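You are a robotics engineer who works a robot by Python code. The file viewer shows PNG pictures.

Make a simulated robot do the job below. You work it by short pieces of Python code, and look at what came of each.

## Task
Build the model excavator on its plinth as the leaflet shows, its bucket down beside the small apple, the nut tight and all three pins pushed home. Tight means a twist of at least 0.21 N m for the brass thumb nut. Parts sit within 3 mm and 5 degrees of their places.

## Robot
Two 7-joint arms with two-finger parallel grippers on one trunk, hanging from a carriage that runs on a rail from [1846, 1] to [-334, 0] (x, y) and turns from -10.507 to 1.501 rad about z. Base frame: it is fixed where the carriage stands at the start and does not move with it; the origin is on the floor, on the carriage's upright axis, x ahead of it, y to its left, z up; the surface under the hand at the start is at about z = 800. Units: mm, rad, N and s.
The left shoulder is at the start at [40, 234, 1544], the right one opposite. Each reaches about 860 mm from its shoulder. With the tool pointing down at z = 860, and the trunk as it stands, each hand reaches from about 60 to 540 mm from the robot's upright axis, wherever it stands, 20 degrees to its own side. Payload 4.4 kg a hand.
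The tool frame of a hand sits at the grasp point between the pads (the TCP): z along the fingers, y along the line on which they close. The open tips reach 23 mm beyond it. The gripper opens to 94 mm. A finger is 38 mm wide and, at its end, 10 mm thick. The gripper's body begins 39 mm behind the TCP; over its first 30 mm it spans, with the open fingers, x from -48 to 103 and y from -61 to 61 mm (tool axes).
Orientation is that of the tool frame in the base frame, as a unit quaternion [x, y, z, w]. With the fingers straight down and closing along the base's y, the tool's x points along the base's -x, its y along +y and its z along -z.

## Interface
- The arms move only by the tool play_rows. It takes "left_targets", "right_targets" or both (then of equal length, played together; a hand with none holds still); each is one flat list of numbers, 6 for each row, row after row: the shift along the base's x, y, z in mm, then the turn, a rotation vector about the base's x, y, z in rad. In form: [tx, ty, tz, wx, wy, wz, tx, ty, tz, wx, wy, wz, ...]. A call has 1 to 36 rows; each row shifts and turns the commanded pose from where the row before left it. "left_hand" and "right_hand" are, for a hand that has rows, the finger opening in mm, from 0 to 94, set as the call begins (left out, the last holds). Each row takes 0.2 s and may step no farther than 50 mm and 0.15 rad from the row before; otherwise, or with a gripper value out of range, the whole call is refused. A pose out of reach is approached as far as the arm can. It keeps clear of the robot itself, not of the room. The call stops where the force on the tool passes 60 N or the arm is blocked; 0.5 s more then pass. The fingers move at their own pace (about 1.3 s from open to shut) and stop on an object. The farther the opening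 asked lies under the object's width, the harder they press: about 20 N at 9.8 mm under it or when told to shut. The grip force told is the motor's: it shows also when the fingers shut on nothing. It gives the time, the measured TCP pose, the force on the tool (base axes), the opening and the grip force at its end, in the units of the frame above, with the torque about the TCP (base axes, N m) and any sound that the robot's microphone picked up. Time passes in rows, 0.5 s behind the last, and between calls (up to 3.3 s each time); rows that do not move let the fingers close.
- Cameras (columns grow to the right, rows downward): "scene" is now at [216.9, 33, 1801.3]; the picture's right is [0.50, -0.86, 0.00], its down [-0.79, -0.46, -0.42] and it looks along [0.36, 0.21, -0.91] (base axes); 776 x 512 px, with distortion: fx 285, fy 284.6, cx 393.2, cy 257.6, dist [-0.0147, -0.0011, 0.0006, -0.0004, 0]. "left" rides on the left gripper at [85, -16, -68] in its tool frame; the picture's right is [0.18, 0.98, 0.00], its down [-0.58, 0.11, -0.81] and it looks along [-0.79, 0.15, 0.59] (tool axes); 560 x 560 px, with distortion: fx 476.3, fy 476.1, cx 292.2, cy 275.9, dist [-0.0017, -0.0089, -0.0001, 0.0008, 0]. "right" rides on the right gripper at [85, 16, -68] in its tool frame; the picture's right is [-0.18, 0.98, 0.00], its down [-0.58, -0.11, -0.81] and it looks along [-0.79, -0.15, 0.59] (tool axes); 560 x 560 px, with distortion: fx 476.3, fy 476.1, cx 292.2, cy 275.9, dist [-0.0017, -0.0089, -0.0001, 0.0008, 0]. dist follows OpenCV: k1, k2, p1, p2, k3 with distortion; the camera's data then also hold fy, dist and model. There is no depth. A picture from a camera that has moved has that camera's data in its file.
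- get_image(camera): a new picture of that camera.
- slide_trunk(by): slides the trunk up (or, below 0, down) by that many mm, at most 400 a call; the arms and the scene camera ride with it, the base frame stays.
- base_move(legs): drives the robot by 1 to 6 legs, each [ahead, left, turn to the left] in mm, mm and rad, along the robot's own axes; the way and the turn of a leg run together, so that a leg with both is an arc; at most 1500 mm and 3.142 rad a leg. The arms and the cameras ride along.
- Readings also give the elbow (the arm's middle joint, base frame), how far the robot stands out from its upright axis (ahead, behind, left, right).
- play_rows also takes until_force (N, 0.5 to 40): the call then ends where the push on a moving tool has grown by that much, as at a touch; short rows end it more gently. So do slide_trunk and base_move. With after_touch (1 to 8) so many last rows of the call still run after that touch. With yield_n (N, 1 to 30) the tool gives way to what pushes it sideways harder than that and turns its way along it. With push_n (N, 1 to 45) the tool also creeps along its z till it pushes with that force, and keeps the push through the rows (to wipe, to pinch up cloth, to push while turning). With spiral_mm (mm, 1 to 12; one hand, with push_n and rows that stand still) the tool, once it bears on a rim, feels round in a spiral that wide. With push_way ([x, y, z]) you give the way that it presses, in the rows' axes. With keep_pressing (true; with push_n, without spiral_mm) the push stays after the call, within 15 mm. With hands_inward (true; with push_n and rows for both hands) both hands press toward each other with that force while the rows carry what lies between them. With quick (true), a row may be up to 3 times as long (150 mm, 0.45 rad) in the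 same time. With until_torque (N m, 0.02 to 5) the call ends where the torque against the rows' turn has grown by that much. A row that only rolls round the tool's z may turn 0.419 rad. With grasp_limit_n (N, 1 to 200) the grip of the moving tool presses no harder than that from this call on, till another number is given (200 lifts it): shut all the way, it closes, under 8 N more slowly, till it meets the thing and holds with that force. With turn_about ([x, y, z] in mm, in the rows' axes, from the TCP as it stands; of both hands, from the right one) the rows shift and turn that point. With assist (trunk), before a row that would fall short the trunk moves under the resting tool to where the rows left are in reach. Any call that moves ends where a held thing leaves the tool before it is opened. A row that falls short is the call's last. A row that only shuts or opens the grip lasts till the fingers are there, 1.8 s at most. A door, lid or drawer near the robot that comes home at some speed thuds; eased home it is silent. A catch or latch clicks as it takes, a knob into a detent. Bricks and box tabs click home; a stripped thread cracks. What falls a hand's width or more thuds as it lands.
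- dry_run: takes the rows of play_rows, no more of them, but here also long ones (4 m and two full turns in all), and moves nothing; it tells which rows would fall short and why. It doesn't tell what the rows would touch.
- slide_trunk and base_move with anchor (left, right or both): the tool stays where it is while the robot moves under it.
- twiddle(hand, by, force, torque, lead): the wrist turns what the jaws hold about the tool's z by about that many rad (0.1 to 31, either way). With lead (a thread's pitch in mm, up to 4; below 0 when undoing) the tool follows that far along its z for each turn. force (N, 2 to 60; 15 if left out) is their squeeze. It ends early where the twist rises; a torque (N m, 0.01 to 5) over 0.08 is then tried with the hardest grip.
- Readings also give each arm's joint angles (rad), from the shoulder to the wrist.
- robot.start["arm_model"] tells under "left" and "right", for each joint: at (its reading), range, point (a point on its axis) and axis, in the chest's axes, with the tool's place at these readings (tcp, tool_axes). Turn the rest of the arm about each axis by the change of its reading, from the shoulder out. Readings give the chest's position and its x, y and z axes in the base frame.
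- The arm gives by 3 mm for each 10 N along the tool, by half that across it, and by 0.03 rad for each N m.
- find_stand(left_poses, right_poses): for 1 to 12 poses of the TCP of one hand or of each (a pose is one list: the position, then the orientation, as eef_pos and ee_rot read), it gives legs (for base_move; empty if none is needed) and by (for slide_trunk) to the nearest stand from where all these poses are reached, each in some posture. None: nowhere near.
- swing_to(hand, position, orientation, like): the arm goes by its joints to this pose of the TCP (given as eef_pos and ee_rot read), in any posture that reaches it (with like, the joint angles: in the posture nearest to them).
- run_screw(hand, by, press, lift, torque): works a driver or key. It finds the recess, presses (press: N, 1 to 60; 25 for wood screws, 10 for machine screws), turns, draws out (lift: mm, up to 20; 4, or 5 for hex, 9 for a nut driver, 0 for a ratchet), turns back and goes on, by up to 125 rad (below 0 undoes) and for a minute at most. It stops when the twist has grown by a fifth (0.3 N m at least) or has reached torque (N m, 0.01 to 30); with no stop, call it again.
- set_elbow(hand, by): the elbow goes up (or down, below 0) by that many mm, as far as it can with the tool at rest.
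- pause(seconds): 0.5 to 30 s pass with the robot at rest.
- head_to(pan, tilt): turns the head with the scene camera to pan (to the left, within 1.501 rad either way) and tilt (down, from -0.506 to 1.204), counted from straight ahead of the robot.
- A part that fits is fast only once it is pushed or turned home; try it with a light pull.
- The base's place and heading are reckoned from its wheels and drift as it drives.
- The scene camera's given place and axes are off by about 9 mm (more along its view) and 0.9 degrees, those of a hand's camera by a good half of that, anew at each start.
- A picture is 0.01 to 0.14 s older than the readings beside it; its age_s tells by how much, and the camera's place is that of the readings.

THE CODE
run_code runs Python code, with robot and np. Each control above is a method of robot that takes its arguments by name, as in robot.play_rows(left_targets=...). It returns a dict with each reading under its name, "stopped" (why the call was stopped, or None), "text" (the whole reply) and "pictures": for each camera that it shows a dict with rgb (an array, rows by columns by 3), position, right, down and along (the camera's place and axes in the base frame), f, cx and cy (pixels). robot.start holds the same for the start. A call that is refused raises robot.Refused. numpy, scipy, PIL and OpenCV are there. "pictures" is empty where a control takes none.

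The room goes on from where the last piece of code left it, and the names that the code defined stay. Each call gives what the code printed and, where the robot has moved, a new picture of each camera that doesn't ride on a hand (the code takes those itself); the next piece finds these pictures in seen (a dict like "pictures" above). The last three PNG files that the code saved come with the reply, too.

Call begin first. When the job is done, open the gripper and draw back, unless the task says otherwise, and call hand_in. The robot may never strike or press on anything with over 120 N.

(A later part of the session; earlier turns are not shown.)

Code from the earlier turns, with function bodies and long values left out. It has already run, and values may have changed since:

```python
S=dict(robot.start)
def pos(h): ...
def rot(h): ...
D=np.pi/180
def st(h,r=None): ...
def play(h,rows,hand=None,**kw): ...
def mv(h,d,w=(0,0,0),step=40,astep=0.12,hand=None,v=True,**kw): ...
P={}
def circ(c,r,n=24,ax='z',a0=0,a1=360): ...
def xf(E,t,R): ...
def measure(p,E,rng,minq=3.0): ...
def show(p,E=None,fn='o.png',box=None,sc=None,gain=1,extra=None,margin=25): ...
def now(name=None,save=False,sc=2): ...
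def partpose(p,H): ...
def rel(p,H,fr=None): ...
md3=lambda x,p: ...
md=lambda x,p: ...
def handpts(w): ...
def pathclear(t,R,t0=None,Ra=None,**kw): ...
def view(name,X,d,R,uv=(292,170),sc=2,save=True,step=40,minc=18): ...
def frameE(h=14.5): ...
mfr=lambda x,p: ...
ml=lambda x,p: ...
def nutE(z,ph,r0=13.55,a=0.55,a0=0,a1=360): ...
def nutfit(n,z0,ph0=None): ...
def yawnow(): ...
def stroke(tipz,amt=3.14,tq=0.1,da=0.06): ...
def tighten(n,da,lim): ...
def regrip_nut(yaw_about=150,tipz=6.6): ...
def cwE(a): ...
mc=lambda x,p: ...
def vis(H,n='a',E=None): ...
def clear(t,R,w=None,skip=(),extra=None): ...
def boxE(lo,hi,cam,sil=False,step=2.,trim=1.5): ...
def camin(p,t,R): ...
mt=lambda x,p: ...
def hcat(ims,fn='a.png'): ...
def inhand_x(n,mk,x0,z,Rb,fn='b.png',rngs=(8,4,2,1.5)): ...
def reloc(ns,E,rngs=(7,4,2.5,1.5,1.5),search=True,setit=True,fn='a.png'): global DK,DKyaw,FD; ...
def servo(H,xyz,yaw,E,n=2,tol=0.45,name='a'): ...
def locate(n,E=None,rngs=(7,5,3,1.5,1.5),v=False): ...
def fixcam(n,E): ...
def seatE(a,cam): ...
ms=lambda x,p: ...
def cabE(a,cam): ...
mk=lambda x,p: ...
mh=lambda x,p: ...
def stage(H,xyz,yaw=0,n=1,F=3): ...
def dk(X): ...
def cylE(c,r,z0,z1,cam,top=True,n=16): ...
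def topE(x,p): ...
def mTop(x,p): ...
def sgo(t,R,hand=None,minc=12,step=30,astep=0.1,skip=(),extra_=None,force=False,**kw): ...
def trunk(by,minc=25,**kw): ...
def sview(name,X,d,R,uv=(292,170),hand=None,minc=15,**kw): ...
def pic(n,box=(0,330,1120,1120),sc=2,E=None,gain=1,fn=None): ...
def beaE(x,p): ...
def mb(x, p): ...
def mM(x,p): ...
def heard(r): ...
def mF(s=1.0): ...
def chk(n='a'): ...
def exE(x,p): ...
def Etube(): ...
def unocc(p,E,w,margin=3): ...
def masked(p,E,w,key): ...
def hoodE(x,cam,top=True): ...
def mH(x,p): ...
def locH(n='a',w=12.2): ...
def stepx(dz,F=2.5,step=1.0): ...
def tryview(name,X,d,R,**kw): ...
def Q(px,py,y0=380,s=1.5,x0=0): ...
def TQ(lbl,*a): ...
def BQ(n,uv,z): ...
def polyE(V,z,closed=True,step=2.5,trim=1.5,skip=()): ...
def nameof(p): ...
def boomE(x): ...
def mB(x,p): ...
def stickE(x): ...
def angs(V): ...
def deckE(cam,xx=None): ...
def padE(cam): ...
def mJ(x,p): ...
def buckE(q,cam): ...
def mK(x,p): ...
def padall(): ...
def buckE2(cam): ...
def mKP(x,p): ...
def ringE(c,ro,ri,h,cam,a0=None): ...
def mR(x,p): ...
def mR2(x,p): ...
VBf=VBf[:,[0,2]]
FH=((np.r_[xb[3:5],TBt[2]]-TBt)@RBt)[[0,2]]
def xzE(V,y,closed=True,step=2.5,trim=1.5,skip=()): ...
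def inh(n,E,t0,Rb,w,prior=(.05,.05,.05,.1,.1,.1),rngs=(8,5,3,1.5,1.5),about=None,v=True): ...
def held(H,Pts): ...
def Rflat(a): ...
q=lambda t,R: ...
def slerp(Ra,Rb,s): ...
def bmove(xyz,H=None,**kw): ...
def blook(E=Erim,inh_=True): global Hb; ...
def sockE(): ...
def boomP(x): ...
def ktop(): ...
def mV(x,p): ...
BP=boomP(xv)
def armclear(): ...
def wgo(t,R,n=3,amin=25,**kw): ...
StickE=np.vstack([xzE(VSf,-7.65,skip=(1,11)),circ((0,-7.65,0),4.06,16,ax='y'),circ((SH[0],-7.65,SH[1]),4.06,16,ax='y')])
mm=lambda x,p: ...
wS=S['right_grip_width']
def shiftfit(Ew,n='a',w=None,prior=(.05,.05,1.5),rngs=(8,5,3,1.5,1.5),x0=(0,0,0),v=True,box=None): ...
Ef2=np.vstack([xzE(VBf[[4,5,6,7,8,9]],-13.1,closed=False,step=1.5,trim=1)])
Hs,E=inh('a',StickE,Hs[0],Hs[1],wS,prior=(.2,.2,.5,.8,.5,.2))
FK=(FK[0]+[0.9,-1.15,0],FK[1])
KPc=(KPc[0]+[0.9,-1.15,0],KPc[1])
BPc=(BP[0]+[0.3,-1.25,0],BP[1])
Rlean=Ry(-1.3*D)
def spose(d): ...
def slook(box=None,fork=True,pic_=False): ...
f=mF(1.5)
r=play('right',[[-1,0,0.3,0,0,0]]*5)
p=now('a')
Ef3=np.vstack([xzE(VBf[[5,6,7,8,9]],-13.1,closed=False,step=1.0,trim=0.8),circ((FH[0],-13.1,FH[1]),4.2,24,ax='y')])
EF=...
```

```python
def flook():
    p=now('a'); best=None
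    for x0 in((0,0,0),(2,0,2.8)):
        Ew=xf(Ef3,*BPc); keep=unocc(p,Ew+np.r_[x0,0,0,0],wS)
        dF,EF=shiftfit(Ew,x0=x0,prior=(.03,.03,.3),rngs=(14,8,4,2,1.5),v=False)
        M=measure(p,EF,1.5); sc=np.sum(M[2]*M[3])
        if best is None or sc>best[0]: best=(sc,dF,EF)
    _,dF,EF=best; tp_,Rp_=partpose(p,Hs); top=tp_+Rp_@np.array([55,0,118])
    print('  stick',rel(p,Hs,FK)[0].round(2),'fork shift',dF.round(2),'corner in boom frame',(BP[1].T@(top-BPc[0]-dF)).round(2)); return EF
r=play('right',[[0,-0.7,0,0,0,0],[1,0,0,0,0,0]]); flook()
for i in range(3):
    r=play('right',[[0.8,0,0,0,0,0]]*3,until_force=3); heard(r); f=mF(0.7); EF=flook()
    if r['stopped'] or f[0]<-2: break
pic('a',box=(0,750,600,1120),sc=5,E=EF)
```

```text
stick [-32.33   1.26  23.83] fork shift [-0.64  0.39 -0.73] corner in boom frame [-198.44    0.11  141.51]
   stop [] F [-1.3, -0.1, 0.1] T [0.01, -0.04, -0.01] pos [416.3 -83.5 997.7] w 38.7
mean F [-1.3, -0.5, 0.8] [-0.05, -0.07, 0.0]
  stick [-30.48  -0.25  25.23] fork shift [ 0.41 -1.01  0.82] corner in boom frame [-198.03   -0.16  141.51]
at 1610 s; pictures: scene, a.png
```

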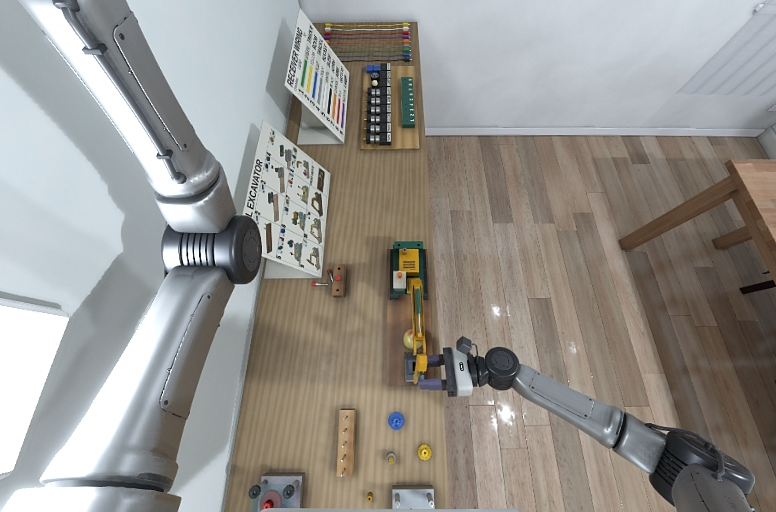

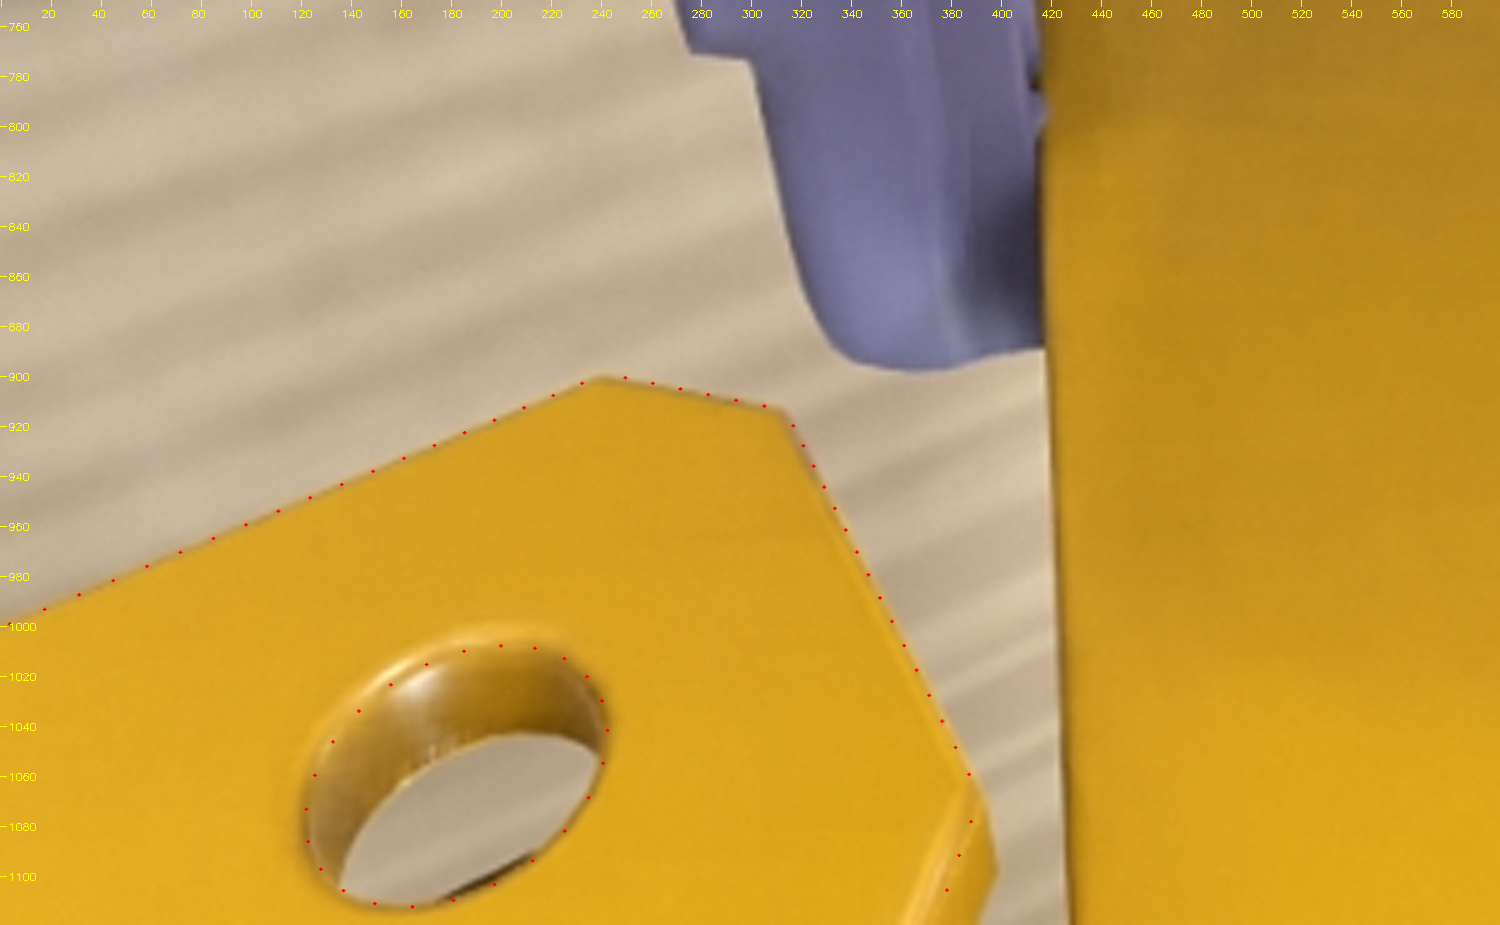

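```python
def trial(dy,n=3):
    r=play('right',[[-1.2,0,0,0,0,0]]*2+[[0,dy,0,0,0,0]]); flook()
    for i in range(n):
        r=play('right',[[0.8,0,0,0,0,0]]*3,until_force=3); heard(r); f=mF(0.7); EF=flook()
        if r['stopped'] or f[0]<-1.3: return False,EF
    return True,EF
ok,EF=trial(-1.0)
pic('a',box=(0,750,600,1120),sc=5,E=EF)
```

```text
stick [-33.53  -1.45  24.77] fork shift [-0.2  -0.43  0.12] corner in boom frame [-200.03   -1.97  141.61]
   ran [] F [-0.4, -0.3, -0.5] T [0.03, -0.02, -0.01] pos [415.5 -85.  997.6] w 38.7
mean F [-0.7, -0.3, 0.2] [-0.03, -0.03, 0.0]
  stick [-31.58  -0.88  24.82] fork shift [-0.74 -0.58 -0.47] corner in boom frame [-197.77   -1.19  142.31]
   stop [] F [-1.0, 1.0, 0.3] T [0.02, -0.12, -0.01] pos [417.  -83.  998.2] w 38.7
mean F [-1.3, 0.0, 1.0] [-0.01, -0.07, 0.02]
  stick [-30.39   1.27  26.24] fork shift [0.33 1.   1.27] corner in boom frame [-197.78   -0.9   142.06]
at 1616 s; pictures: scene, a.png
```

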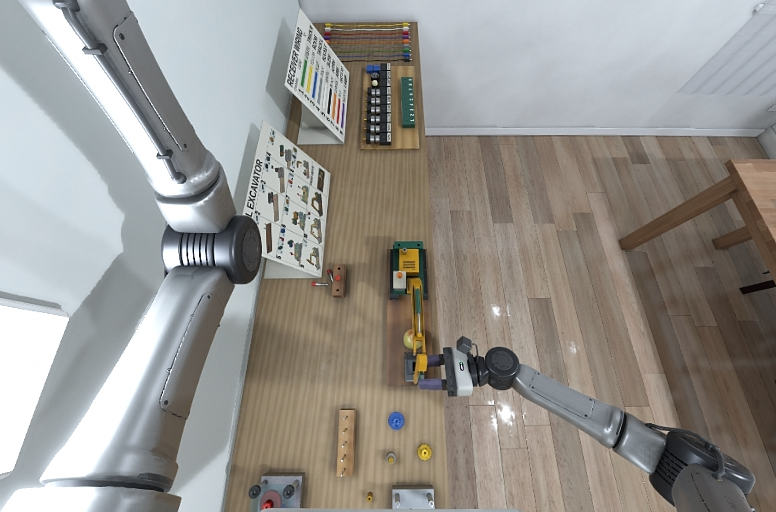

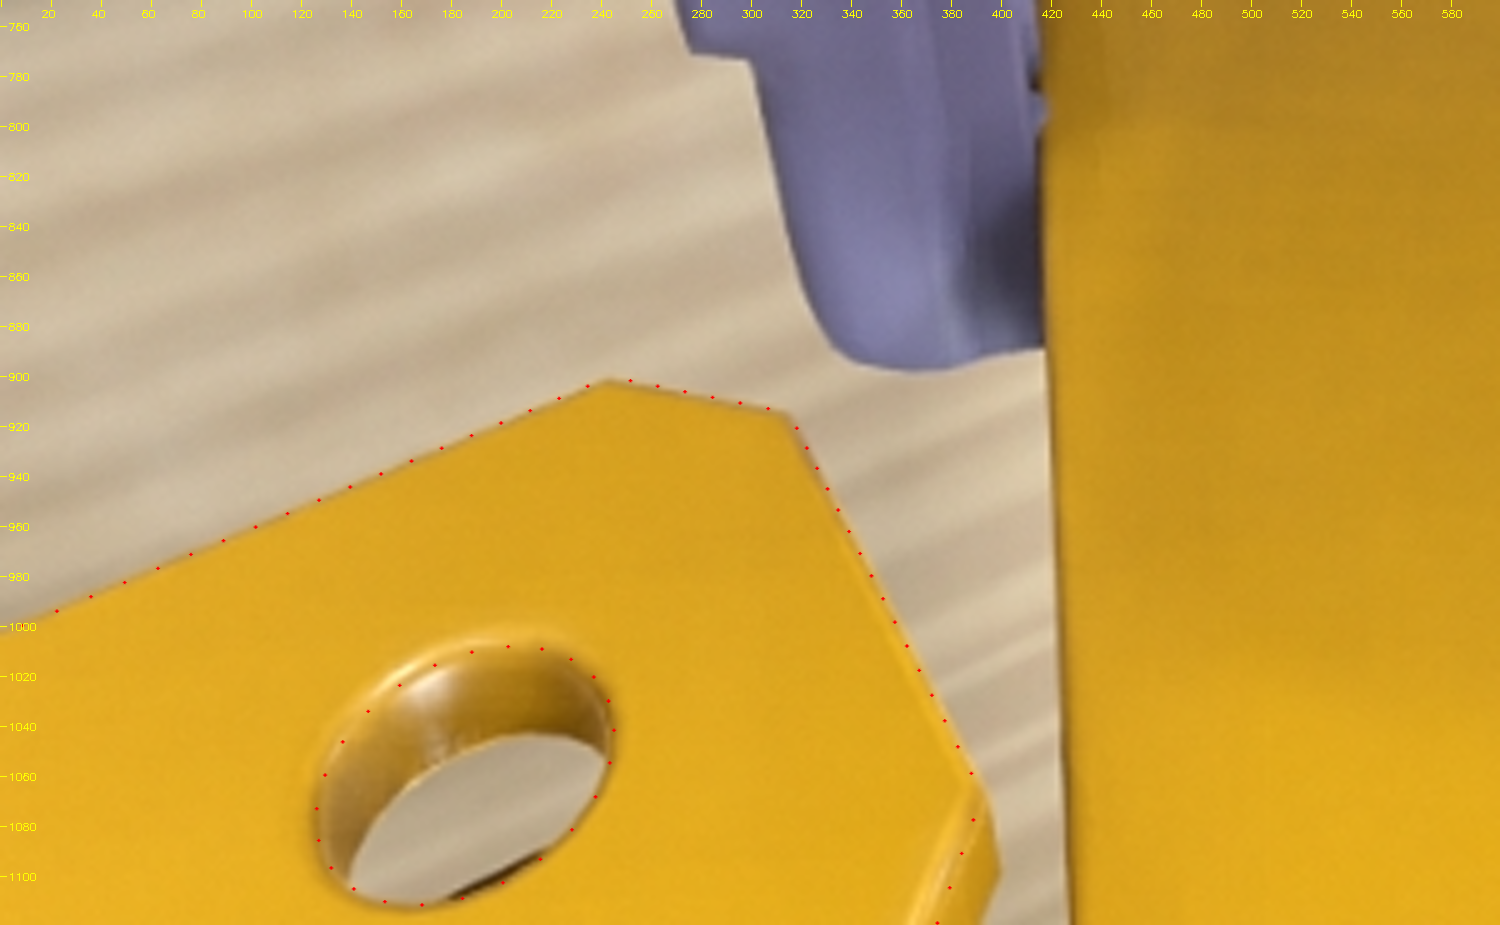

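```python
import inspect
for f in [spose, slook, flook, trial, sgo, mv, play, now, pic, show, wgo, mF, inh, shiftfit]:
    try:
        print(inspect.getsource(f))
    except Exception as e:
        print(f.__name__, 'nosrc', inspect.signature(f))
print(st())
```

```text
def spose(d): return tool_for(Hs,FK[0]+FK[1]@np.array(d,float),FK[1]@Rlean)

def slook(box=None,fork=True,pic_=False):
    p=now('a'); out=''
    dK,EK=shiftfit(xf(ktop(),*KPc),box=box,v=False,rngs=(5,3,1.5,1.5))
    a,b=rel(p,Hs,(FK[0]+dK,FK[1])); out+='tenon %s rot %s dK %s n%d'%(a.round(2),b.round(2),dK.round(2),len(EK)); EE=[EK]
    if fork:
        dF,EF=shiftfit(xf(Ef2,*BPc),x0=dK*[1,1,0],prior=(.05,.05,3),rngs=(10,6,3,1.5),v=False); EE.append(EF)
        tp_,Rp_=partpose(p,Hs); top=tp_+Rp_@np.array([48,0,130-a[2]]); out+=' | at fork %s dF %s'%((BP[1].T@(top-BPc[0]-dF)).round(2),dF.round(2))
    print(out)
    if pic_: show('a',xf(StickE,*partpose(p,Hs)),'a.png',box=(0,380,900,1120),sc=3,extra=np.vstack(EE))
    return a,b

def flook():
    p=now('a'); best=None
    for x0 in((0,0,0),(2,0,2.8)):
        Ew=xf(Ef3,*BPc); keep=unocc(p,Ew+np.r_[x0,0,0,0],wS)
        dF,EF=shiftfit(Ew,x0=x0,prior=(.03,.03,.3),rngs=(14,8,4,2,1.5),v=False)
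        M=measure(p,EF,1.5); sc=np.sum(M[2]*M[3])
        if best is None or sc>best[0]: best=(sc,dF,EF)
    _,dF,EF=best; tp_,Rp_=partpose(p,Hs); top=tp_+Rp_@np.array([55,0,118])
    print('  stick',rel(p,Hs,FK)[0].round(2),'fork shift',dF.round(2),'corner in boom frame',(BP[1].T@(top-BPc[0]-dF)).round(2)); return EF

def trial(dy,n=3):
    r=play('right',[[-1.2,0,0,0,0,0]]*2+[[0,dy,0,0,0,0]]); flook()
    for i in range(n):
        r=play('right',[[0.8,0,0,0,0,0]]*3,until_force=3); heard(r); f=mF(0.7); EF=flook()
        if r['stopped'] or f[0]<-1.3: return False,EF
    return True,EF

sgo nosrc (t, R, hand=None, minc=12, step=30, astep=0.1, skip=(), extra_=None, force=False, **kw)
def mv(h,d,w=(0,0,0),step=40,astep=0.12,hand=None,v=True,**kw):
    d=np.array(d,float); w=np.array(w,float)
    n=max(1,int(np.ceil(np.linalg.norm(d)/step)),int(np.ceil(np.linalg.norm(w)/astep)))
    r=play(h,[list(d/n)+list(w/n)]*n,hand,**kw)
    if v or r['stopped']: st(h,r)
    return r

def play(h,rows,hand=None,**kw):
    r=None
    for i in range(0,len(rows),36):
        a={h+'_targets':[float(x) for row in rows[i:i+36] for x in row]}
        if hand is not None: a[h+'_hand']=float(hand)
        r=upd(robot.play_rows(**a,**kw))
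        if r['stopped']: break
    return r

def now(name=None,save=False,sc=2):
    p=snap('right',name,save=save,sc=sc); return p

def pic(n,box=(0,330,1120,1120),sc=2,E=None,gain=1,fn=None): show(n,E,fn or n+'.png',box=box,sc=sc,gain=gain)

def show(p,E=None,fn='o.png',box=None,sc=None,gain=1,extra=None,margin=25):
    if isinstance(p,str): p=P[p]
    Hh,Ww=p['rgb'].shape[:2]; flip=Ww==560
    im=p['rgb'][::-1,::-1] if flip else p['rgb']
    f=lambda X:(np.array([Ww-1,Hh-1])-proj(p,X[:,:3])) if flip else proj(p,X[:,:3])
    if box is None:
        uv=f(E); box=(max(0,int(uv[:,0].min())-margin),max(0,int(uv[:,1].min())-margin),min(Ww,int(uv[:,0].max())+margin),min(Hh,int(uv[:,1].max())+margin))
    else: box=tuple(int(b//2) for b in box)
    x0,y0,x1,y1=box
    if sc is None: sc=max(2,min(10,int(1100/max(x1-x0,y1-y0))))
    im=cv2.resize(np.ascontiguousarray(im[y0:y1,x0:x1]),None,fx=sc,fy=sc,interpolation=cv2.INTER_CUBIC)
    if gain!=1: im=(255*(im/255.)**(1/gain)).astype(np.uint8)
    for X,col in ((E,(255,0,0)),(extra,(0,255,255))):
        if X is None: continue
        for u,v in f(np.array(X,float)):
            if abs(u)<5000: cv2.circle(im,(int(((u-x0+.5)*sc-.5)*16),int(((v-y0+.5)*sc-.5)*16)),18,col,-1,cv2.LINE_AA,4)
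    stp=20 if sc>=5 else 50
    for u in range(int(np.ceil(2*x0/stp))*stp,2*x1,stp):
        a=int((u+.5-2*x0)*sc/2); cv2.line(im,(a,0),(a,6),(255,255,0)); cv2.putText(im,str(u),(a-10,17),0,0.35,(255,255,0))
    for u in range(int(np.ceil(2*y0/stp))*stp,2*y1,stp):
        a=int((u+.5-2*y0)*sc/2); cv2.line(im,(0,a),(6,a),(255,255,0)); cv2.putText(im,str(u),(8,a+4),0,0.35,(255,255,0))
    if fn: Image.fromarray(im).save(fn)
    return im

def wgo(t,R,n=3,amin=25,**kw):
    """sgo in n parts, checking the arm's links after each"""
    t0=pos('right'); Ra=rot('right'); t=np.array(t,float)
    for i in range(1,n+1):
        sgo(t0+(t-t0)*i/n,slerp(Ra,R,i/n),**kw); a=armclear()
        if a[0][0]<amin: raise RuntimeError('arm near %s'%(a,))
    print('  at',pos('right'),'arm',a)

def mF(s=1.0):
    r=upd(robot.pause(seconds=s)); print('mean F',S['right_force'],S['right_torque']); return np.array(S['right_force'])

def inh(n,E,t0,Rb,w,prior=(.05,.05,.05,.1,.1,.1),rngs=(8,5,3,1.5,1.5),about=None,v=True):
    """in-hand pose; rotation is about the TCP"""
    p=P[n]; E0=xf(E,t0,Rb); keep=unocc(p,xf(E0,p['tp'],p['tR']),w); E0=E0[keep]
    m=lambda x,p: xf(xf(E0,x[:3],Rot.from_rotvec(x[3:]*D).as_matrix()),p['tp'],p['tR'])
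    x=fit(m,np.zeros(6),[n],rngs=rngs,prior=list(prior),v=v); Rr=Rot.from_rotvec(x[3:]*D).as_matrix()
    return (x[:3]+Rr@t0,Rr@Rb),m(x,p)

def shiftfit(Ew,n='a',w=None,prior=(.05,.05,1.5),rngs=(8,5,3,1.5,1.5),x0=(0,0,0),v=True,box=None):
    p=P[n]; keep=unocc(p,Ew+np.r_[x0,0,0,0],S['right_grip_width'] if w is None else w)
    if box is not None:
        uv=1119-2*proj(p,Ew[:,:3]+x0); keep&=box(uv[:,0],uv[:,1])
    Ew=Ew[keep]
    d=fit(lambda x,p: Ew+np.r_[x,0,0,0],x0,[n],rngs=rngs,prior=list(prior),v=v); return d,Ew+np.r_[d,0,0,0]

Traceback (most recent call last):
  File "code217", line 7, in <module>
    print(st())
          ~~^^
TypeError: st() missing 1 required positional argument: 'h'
at 1616 s; pictures: none, as the robot has not moved
```

```python
st('right',None) if False else None
print(pos('right'), rot('right').round(3), S['right_force'])
p=now('a'); show('a',None,'a.png',box=(0,0,1120,1120),sc=2)
EF=flook()
show('a',xf(StickE,*partpose(p,Hs)),'b.png',box=(200,300,900,900),sc=4,extra=EF)
show('a',None,'c.png',box=(200,300,900,900),sc=4)
print(Hs, Rlean, FK, BP, BPc, KPc)
```

```text
[417.1 -83.1 998.2] [[ 0.34   0.939 -0.046]
 [ 0.162 -0.01   0.987]
 [ 0.926 -0.343 -0.156]] [-1.4, -0.3, 0.1]
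  stick [-30.4    1.32  26.25] fork shift [0.33 1.07 1.27] corner in boom frame [-197.79   -0.91  142.06]
(array([-75.067,  13.396,  33.666]), array([[ 0.36 ,  0.169,  0.917],
       [ 0.931,  0.002, -0.366],
       [-0.064,  0.986, -0.157]])) [[ 1.    -0.    -0.023]
 [ 0.     1.    -0.   ]
 [ 0.023  0.     1.   ]] (array([432.602, -63.13 , 893.373]), array([[ 1.  ,  0.01,  0.  ],
       [-0.01,  1.  , -0.  ],
       [-0.  ,  0.  ,  1.  ]])) (array([653.645, -63.399, 898.642]), array([[ 1.   ,  0.013, -0.015],
       [-0.013,  1.   , -0.005],
       [ 0.015,  0.006,  1.   ]])) (array([653.945, -64.649, 898.642]), array([[ 1.   ,  0.013, -0.015],
       [-0.013,  1.   , -0.005],
       [ 0.015,  0.006,  1.   ]])) (array([432.602, -63.13 , 821.373]), array([[ 1.   ,  0.007,  0.   ],
       [-0.007,  1.   ,  0.   ],
       [ 0.   ,  0.   ,  1.   ]]))
at 1617 s; pictures: scene, a.png, b.png, c.png
```

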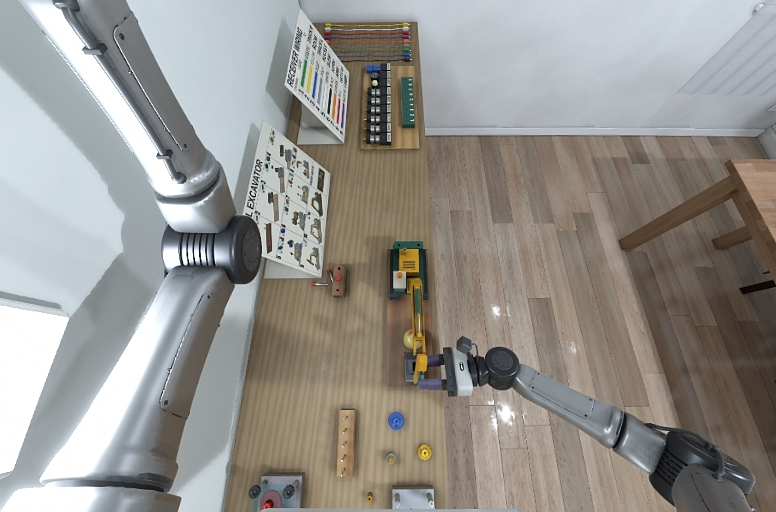

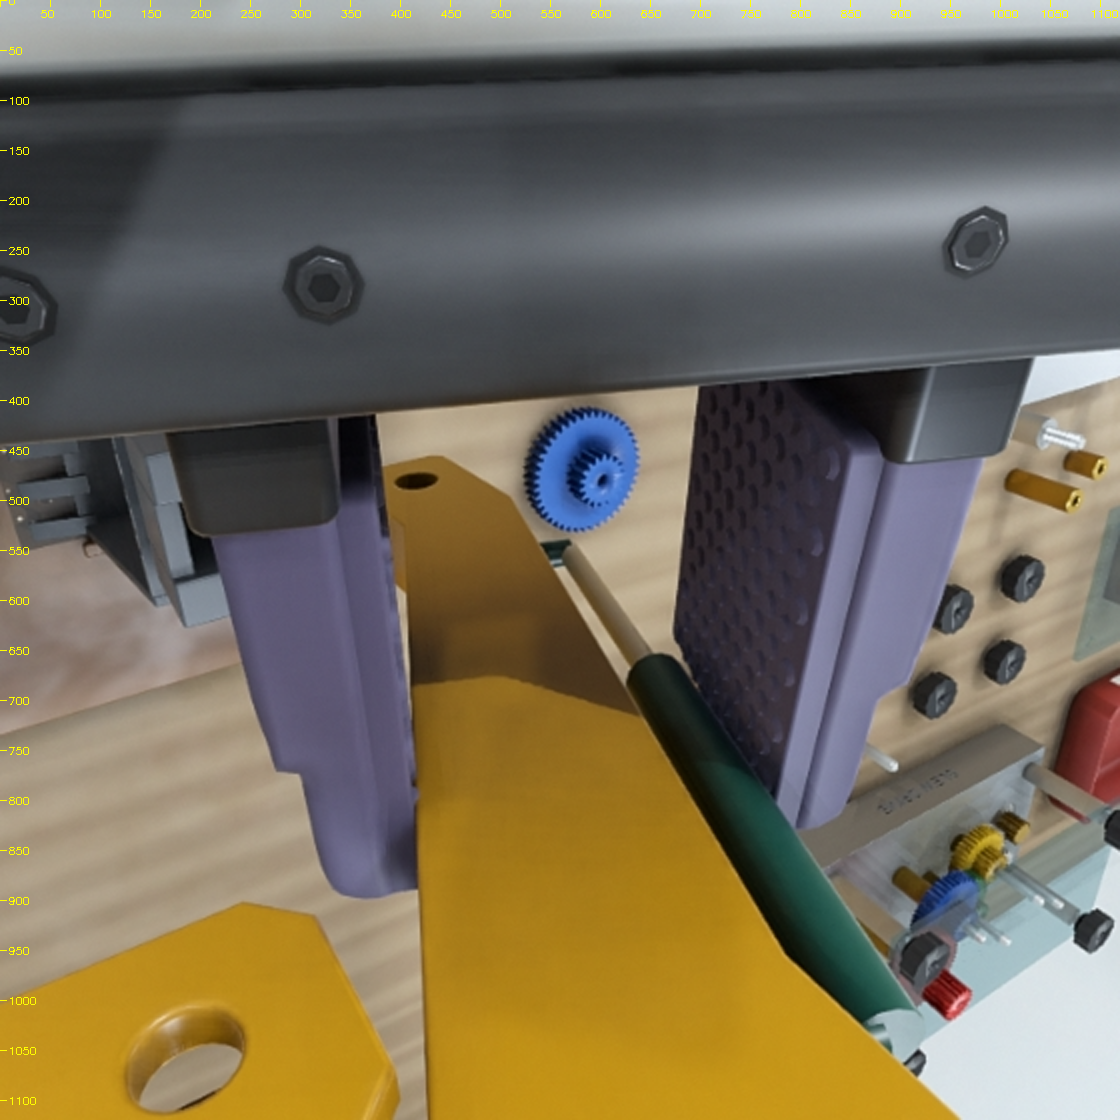

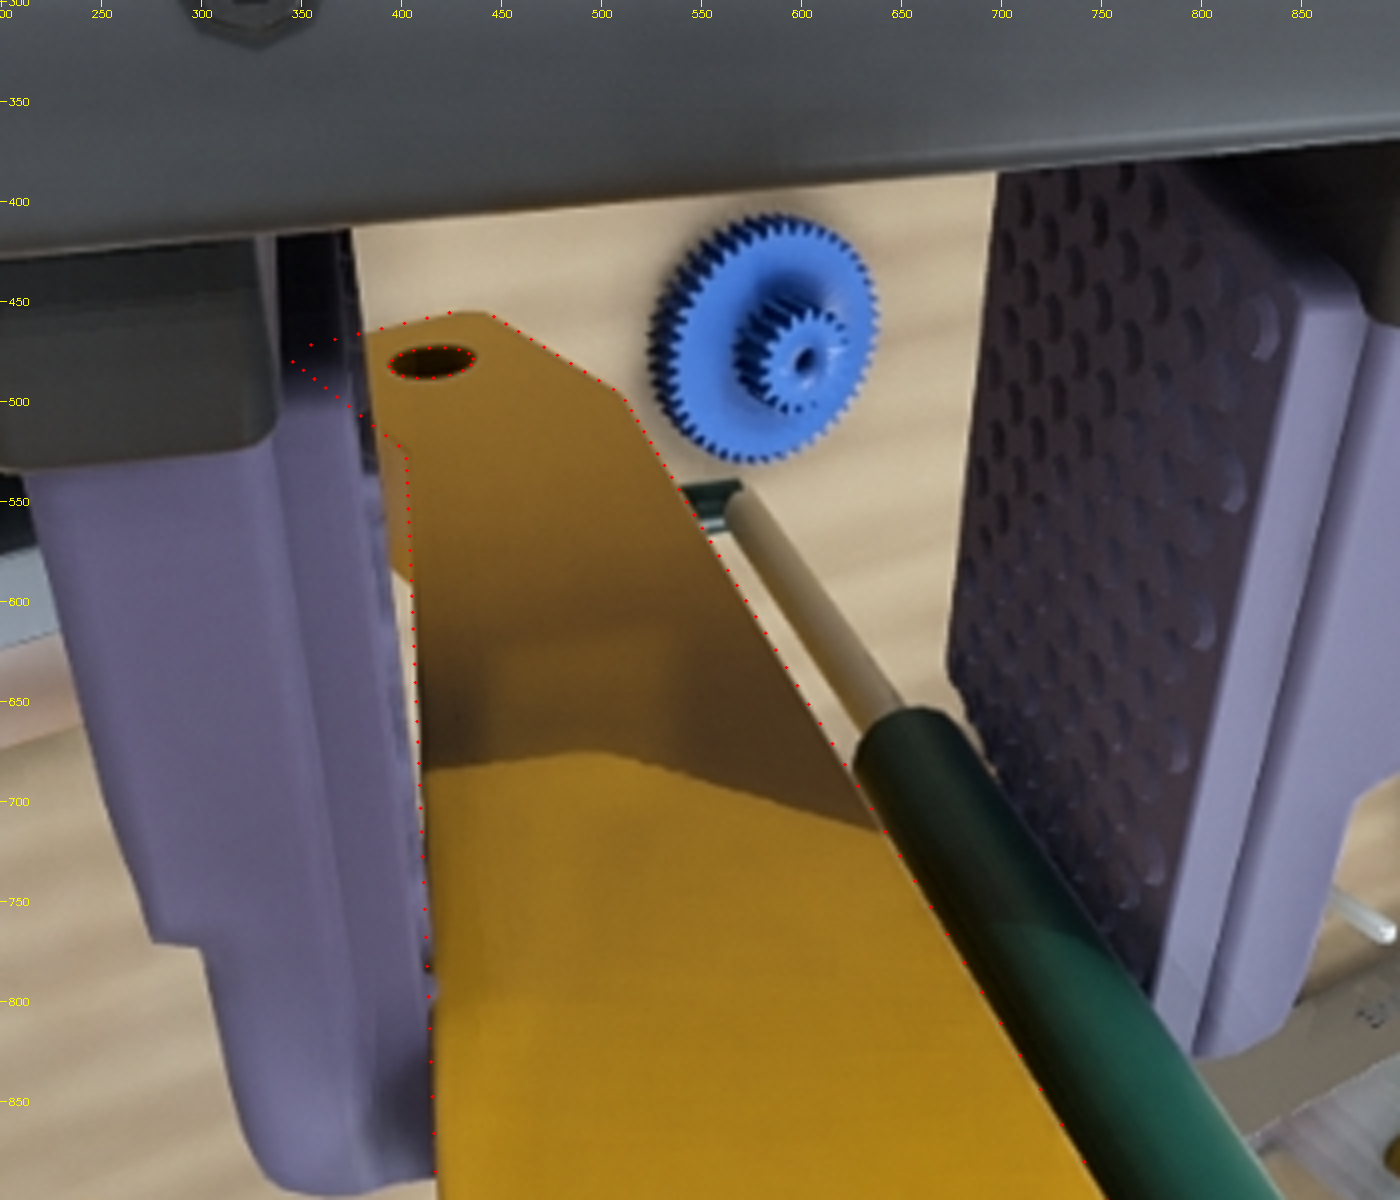

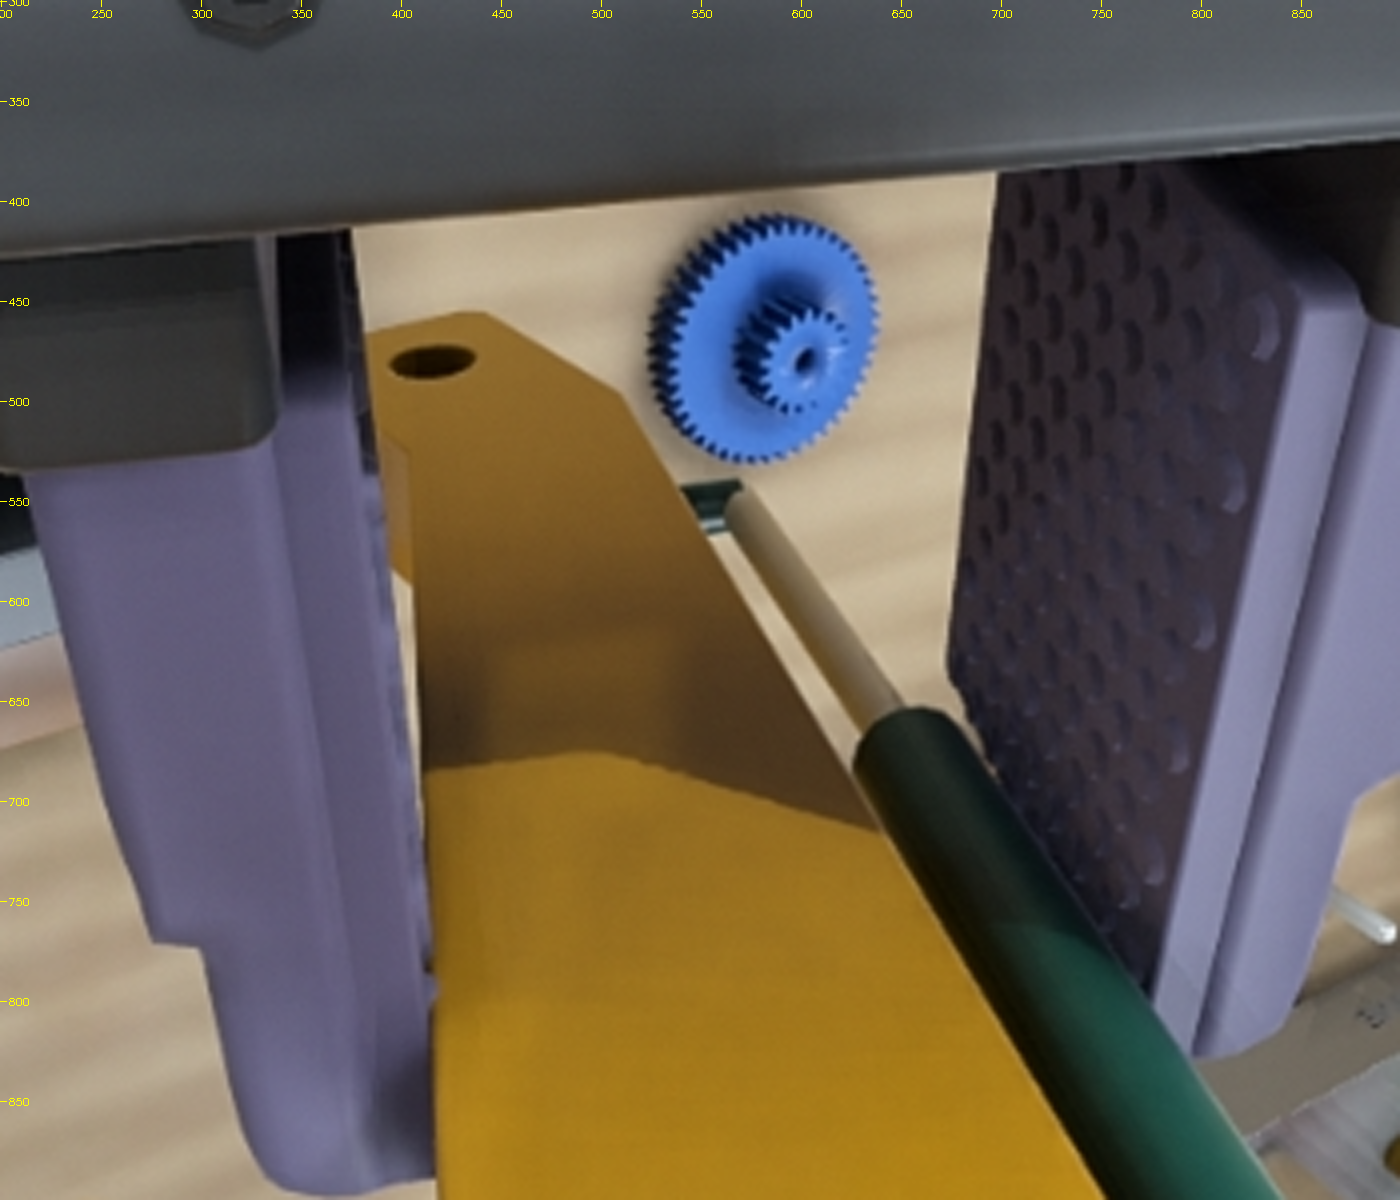

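```python
def spt(v):
    t,R=pos('right')+rot('right')@Hs[0], rot('right')@Hs[1]
    return t+R@np.array(v,float)
r=play('right',[[-1.5,0,0,0,0,0]]*3); flook()
c=spt([56,0,118])-pos('right')
r=play('right',[[0,0.5,0,0,0,2.5*D]]*4,turn_about=[float(x) for x in c]); heard(r); mF(0.5); flook()
for i in range(3):
    r=play('right',[[0.7,0,0,0,0,0]]*3,until_force=2.5); heard(r); f=mF(0.7); EF=flook()
    if r['stopped'] or f[0]<-1.0: break
show('a',xf(StickE,*partpose(P['a'],Hs)),'a.png',box=(0,560,700,1120),sc=4,extra=EF)
```

```text
stick [-35.1   -1.3   24.58] fork shift [-0.33 -2.23  1.91] corner in boom frame [-201.77    0.06  139.75]
   ran [] F [-0.6, -0.7, -0.2] T [-0.01, -0.01, 0.02] pos [416.9 -89.5 997.7] w 38.7
mean F [0.4, 0.5, 0.0] [-0.01, 0.02, -0.04]
  stick [-33.52  -8.26  25.04] fork shift [-0.1   0.24  0.39] corner in boom frame [-201.07   -0.32  141.72]
   ran [] F [-1.1, 0.3, -0.4] T [0.01, -0.07, 0.0] pos [418.6 -89.4 997.5] w 38.7
mean F [-1.7, -0.2, 0.6] [0.02, -0.07, 0.03]
  stick [-31.86  -8.43  24.89] fork shift [-0.35  0.05  0.25] corner in boom frame [-199.47   -0.21  141.82]
at 1623 s; pictures: scene, a.png
```

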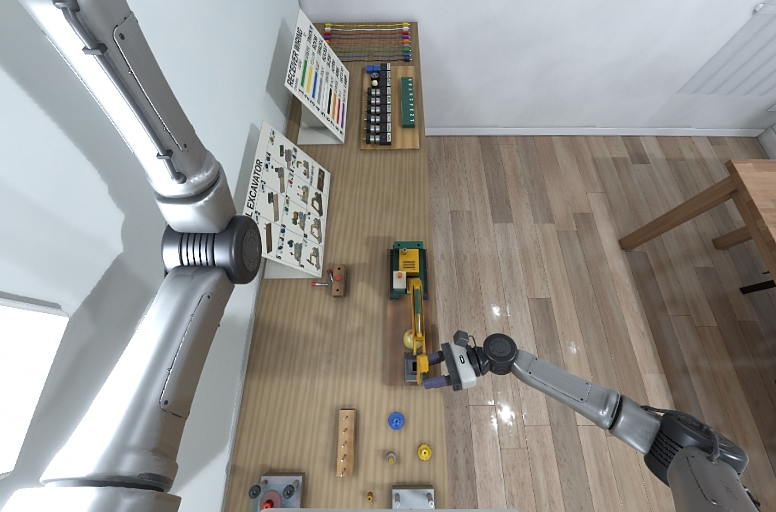

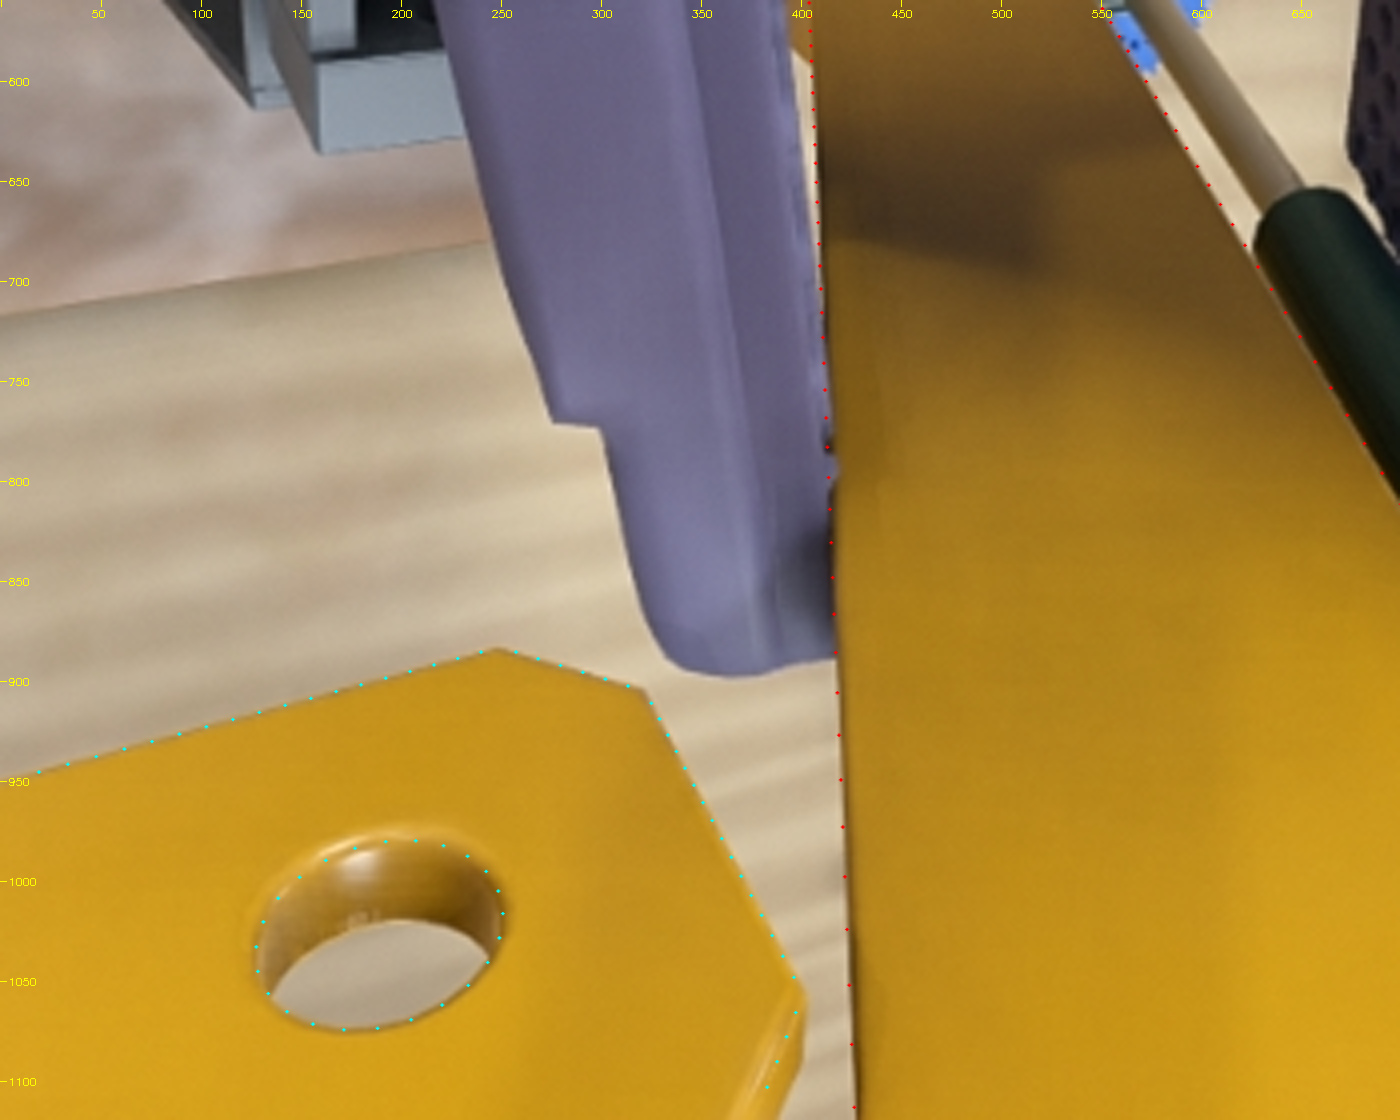

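```python
r=play('right',[[-1.2,0,0,0,0,0]]*2+[[0,1.25,0,0,0,0]]*2); mF(0.5); flook()
for i in range(4):
    r=play('right',[[0.7,0,0,0,0,0]]*3,until_force=2.5); heard(r); f=mF(0.7); EF=flook()
    if r['stopped'] or f[0]<-1.0: break
show('a',xf(StickE,*partpose(P['a'],Hs)),'a.png',box=(0,560,700,1120),sc=4,extra=EF)
```

```text
mean F [-0.4, 0.1, -0.6] [-0.01, 0.01, 0.0]
  stick [-33.36  -5.86  25.63] fork shift [ 0.48 -0.15  0.16] corner in boom frame [-201.67    2.52  142.61]
   ran [] F [0.3, 0.5, -0.6] T [-0.02, -0.02, 0.0] pos [418.  -86.4 996.4] w 38.7
mean F [-0.8, -0.1, -0.4] [-0.04, 0.01, 0.02]
  stick [-32.29  -6.53  25.05] fork shift [ 0.41 -0.84 -0.05] corner in boom frame [-200.46    2.72  142.17]
   ran [] F [-0.4, -0.2, -1.2] T [0.01, 0.01, 0.01] pos [420.4 -86.9 997. ] w 38.7
mean F [0.4, -0.1, -0.7] [-0.05, 0.02, -0.03]
  stick [-30.73  -5.59  24.8 ] fork shift [-0.08  0.05 -0.12] corner in boom frame [-198.4     2.75  141.97]
   ran [] F [-0.4, 0.2, 1.1] T [0.03, -0.05, 0.05] pos [421.2 -87.6 997.4] w 38.7
mean F [-1.5, -0.1, 0.0] [0.04, -0.11, 0.08]
  stick [-28.89  -6.32  25.29] fork shift [ 0.24 -0.54  0.89] corner in boom frame [-197.09    2.62  141.5 ]
at 1632 s; pictures: scene, a.png
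```

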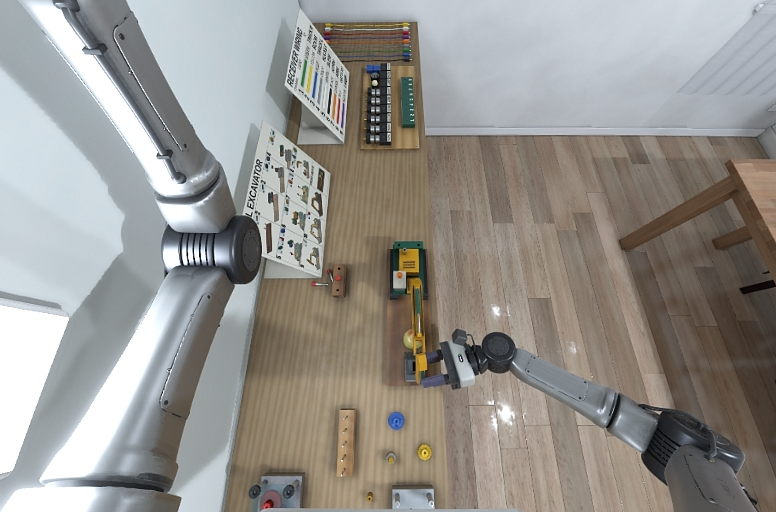

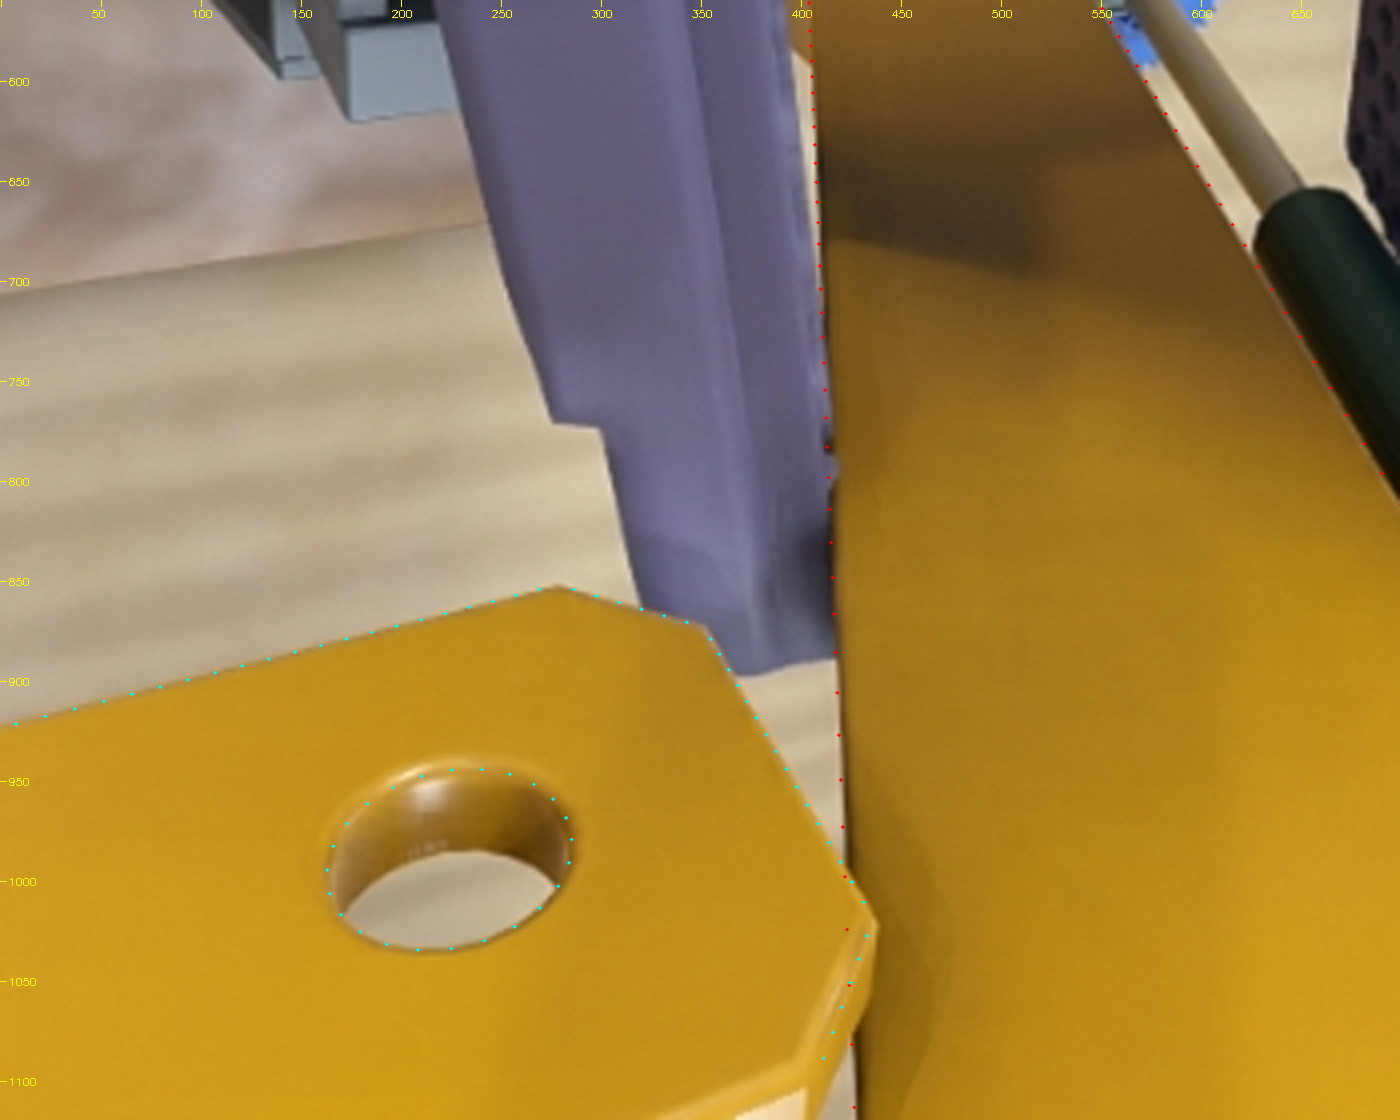

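```python
r=play('right',[[-0.45,0,0,0,0,0]]*2); mF(0.5); flook()
for i in range(4):
    r=play('right',[[0,-0.35,0,0,0,0]]*2); f=mF(0.7); EF=flook()
    if f[1]>1.0: break
show('a',xf(StickE,*partpose(P['a'],Hs)),'a.png',box=(0,560,700,1120),sc=4,extra=EF)
```

```text
mean F [-1.1, -0.3, 0.1] [0.0, -0.04, 0.02]
  stick [-29.23  -6.48  25.3 ] fork shift [ 0.23 -0.52  0.86] corner in boom frame [-197.17    2.49  141.43]
mean F [0.6, 0.1, -0.3] [-0.05, -0.01, 0.03]
  stick [-29.16  -6.85  24.93] fork shift [ 0.14 -0.14  0.39] corner in boom frame [-197.07    1.71  141.57]
mean F [0.2, -0.2, 0.2] [-0.02, 0.01, 0.03]
  stick [-29.15  -6.85  24.92] fork shift [ 0.15 -0.16  0.42] corner in boom frame [-197.07    1.73  141.54]
mean F [0.3, 0.2, -0.9] [0.0, -0.04, -0.01]
  stick [-30.13  -7.6   24.88] fork shift [-0.04 -0.14 -0.54] corner in boom frame [-197.87    0.89  142.49]
mean F [0.0, 0.0, -0.5] [-0.03, -0.01, 0.01]
  stick [-30.12  -7.65  24.88] fork shift [-0.07 -0.16 -0.52] corner in boom frame [-197.84    0.86  142.47]
at 1641 s; pictures: scene, a.png
```

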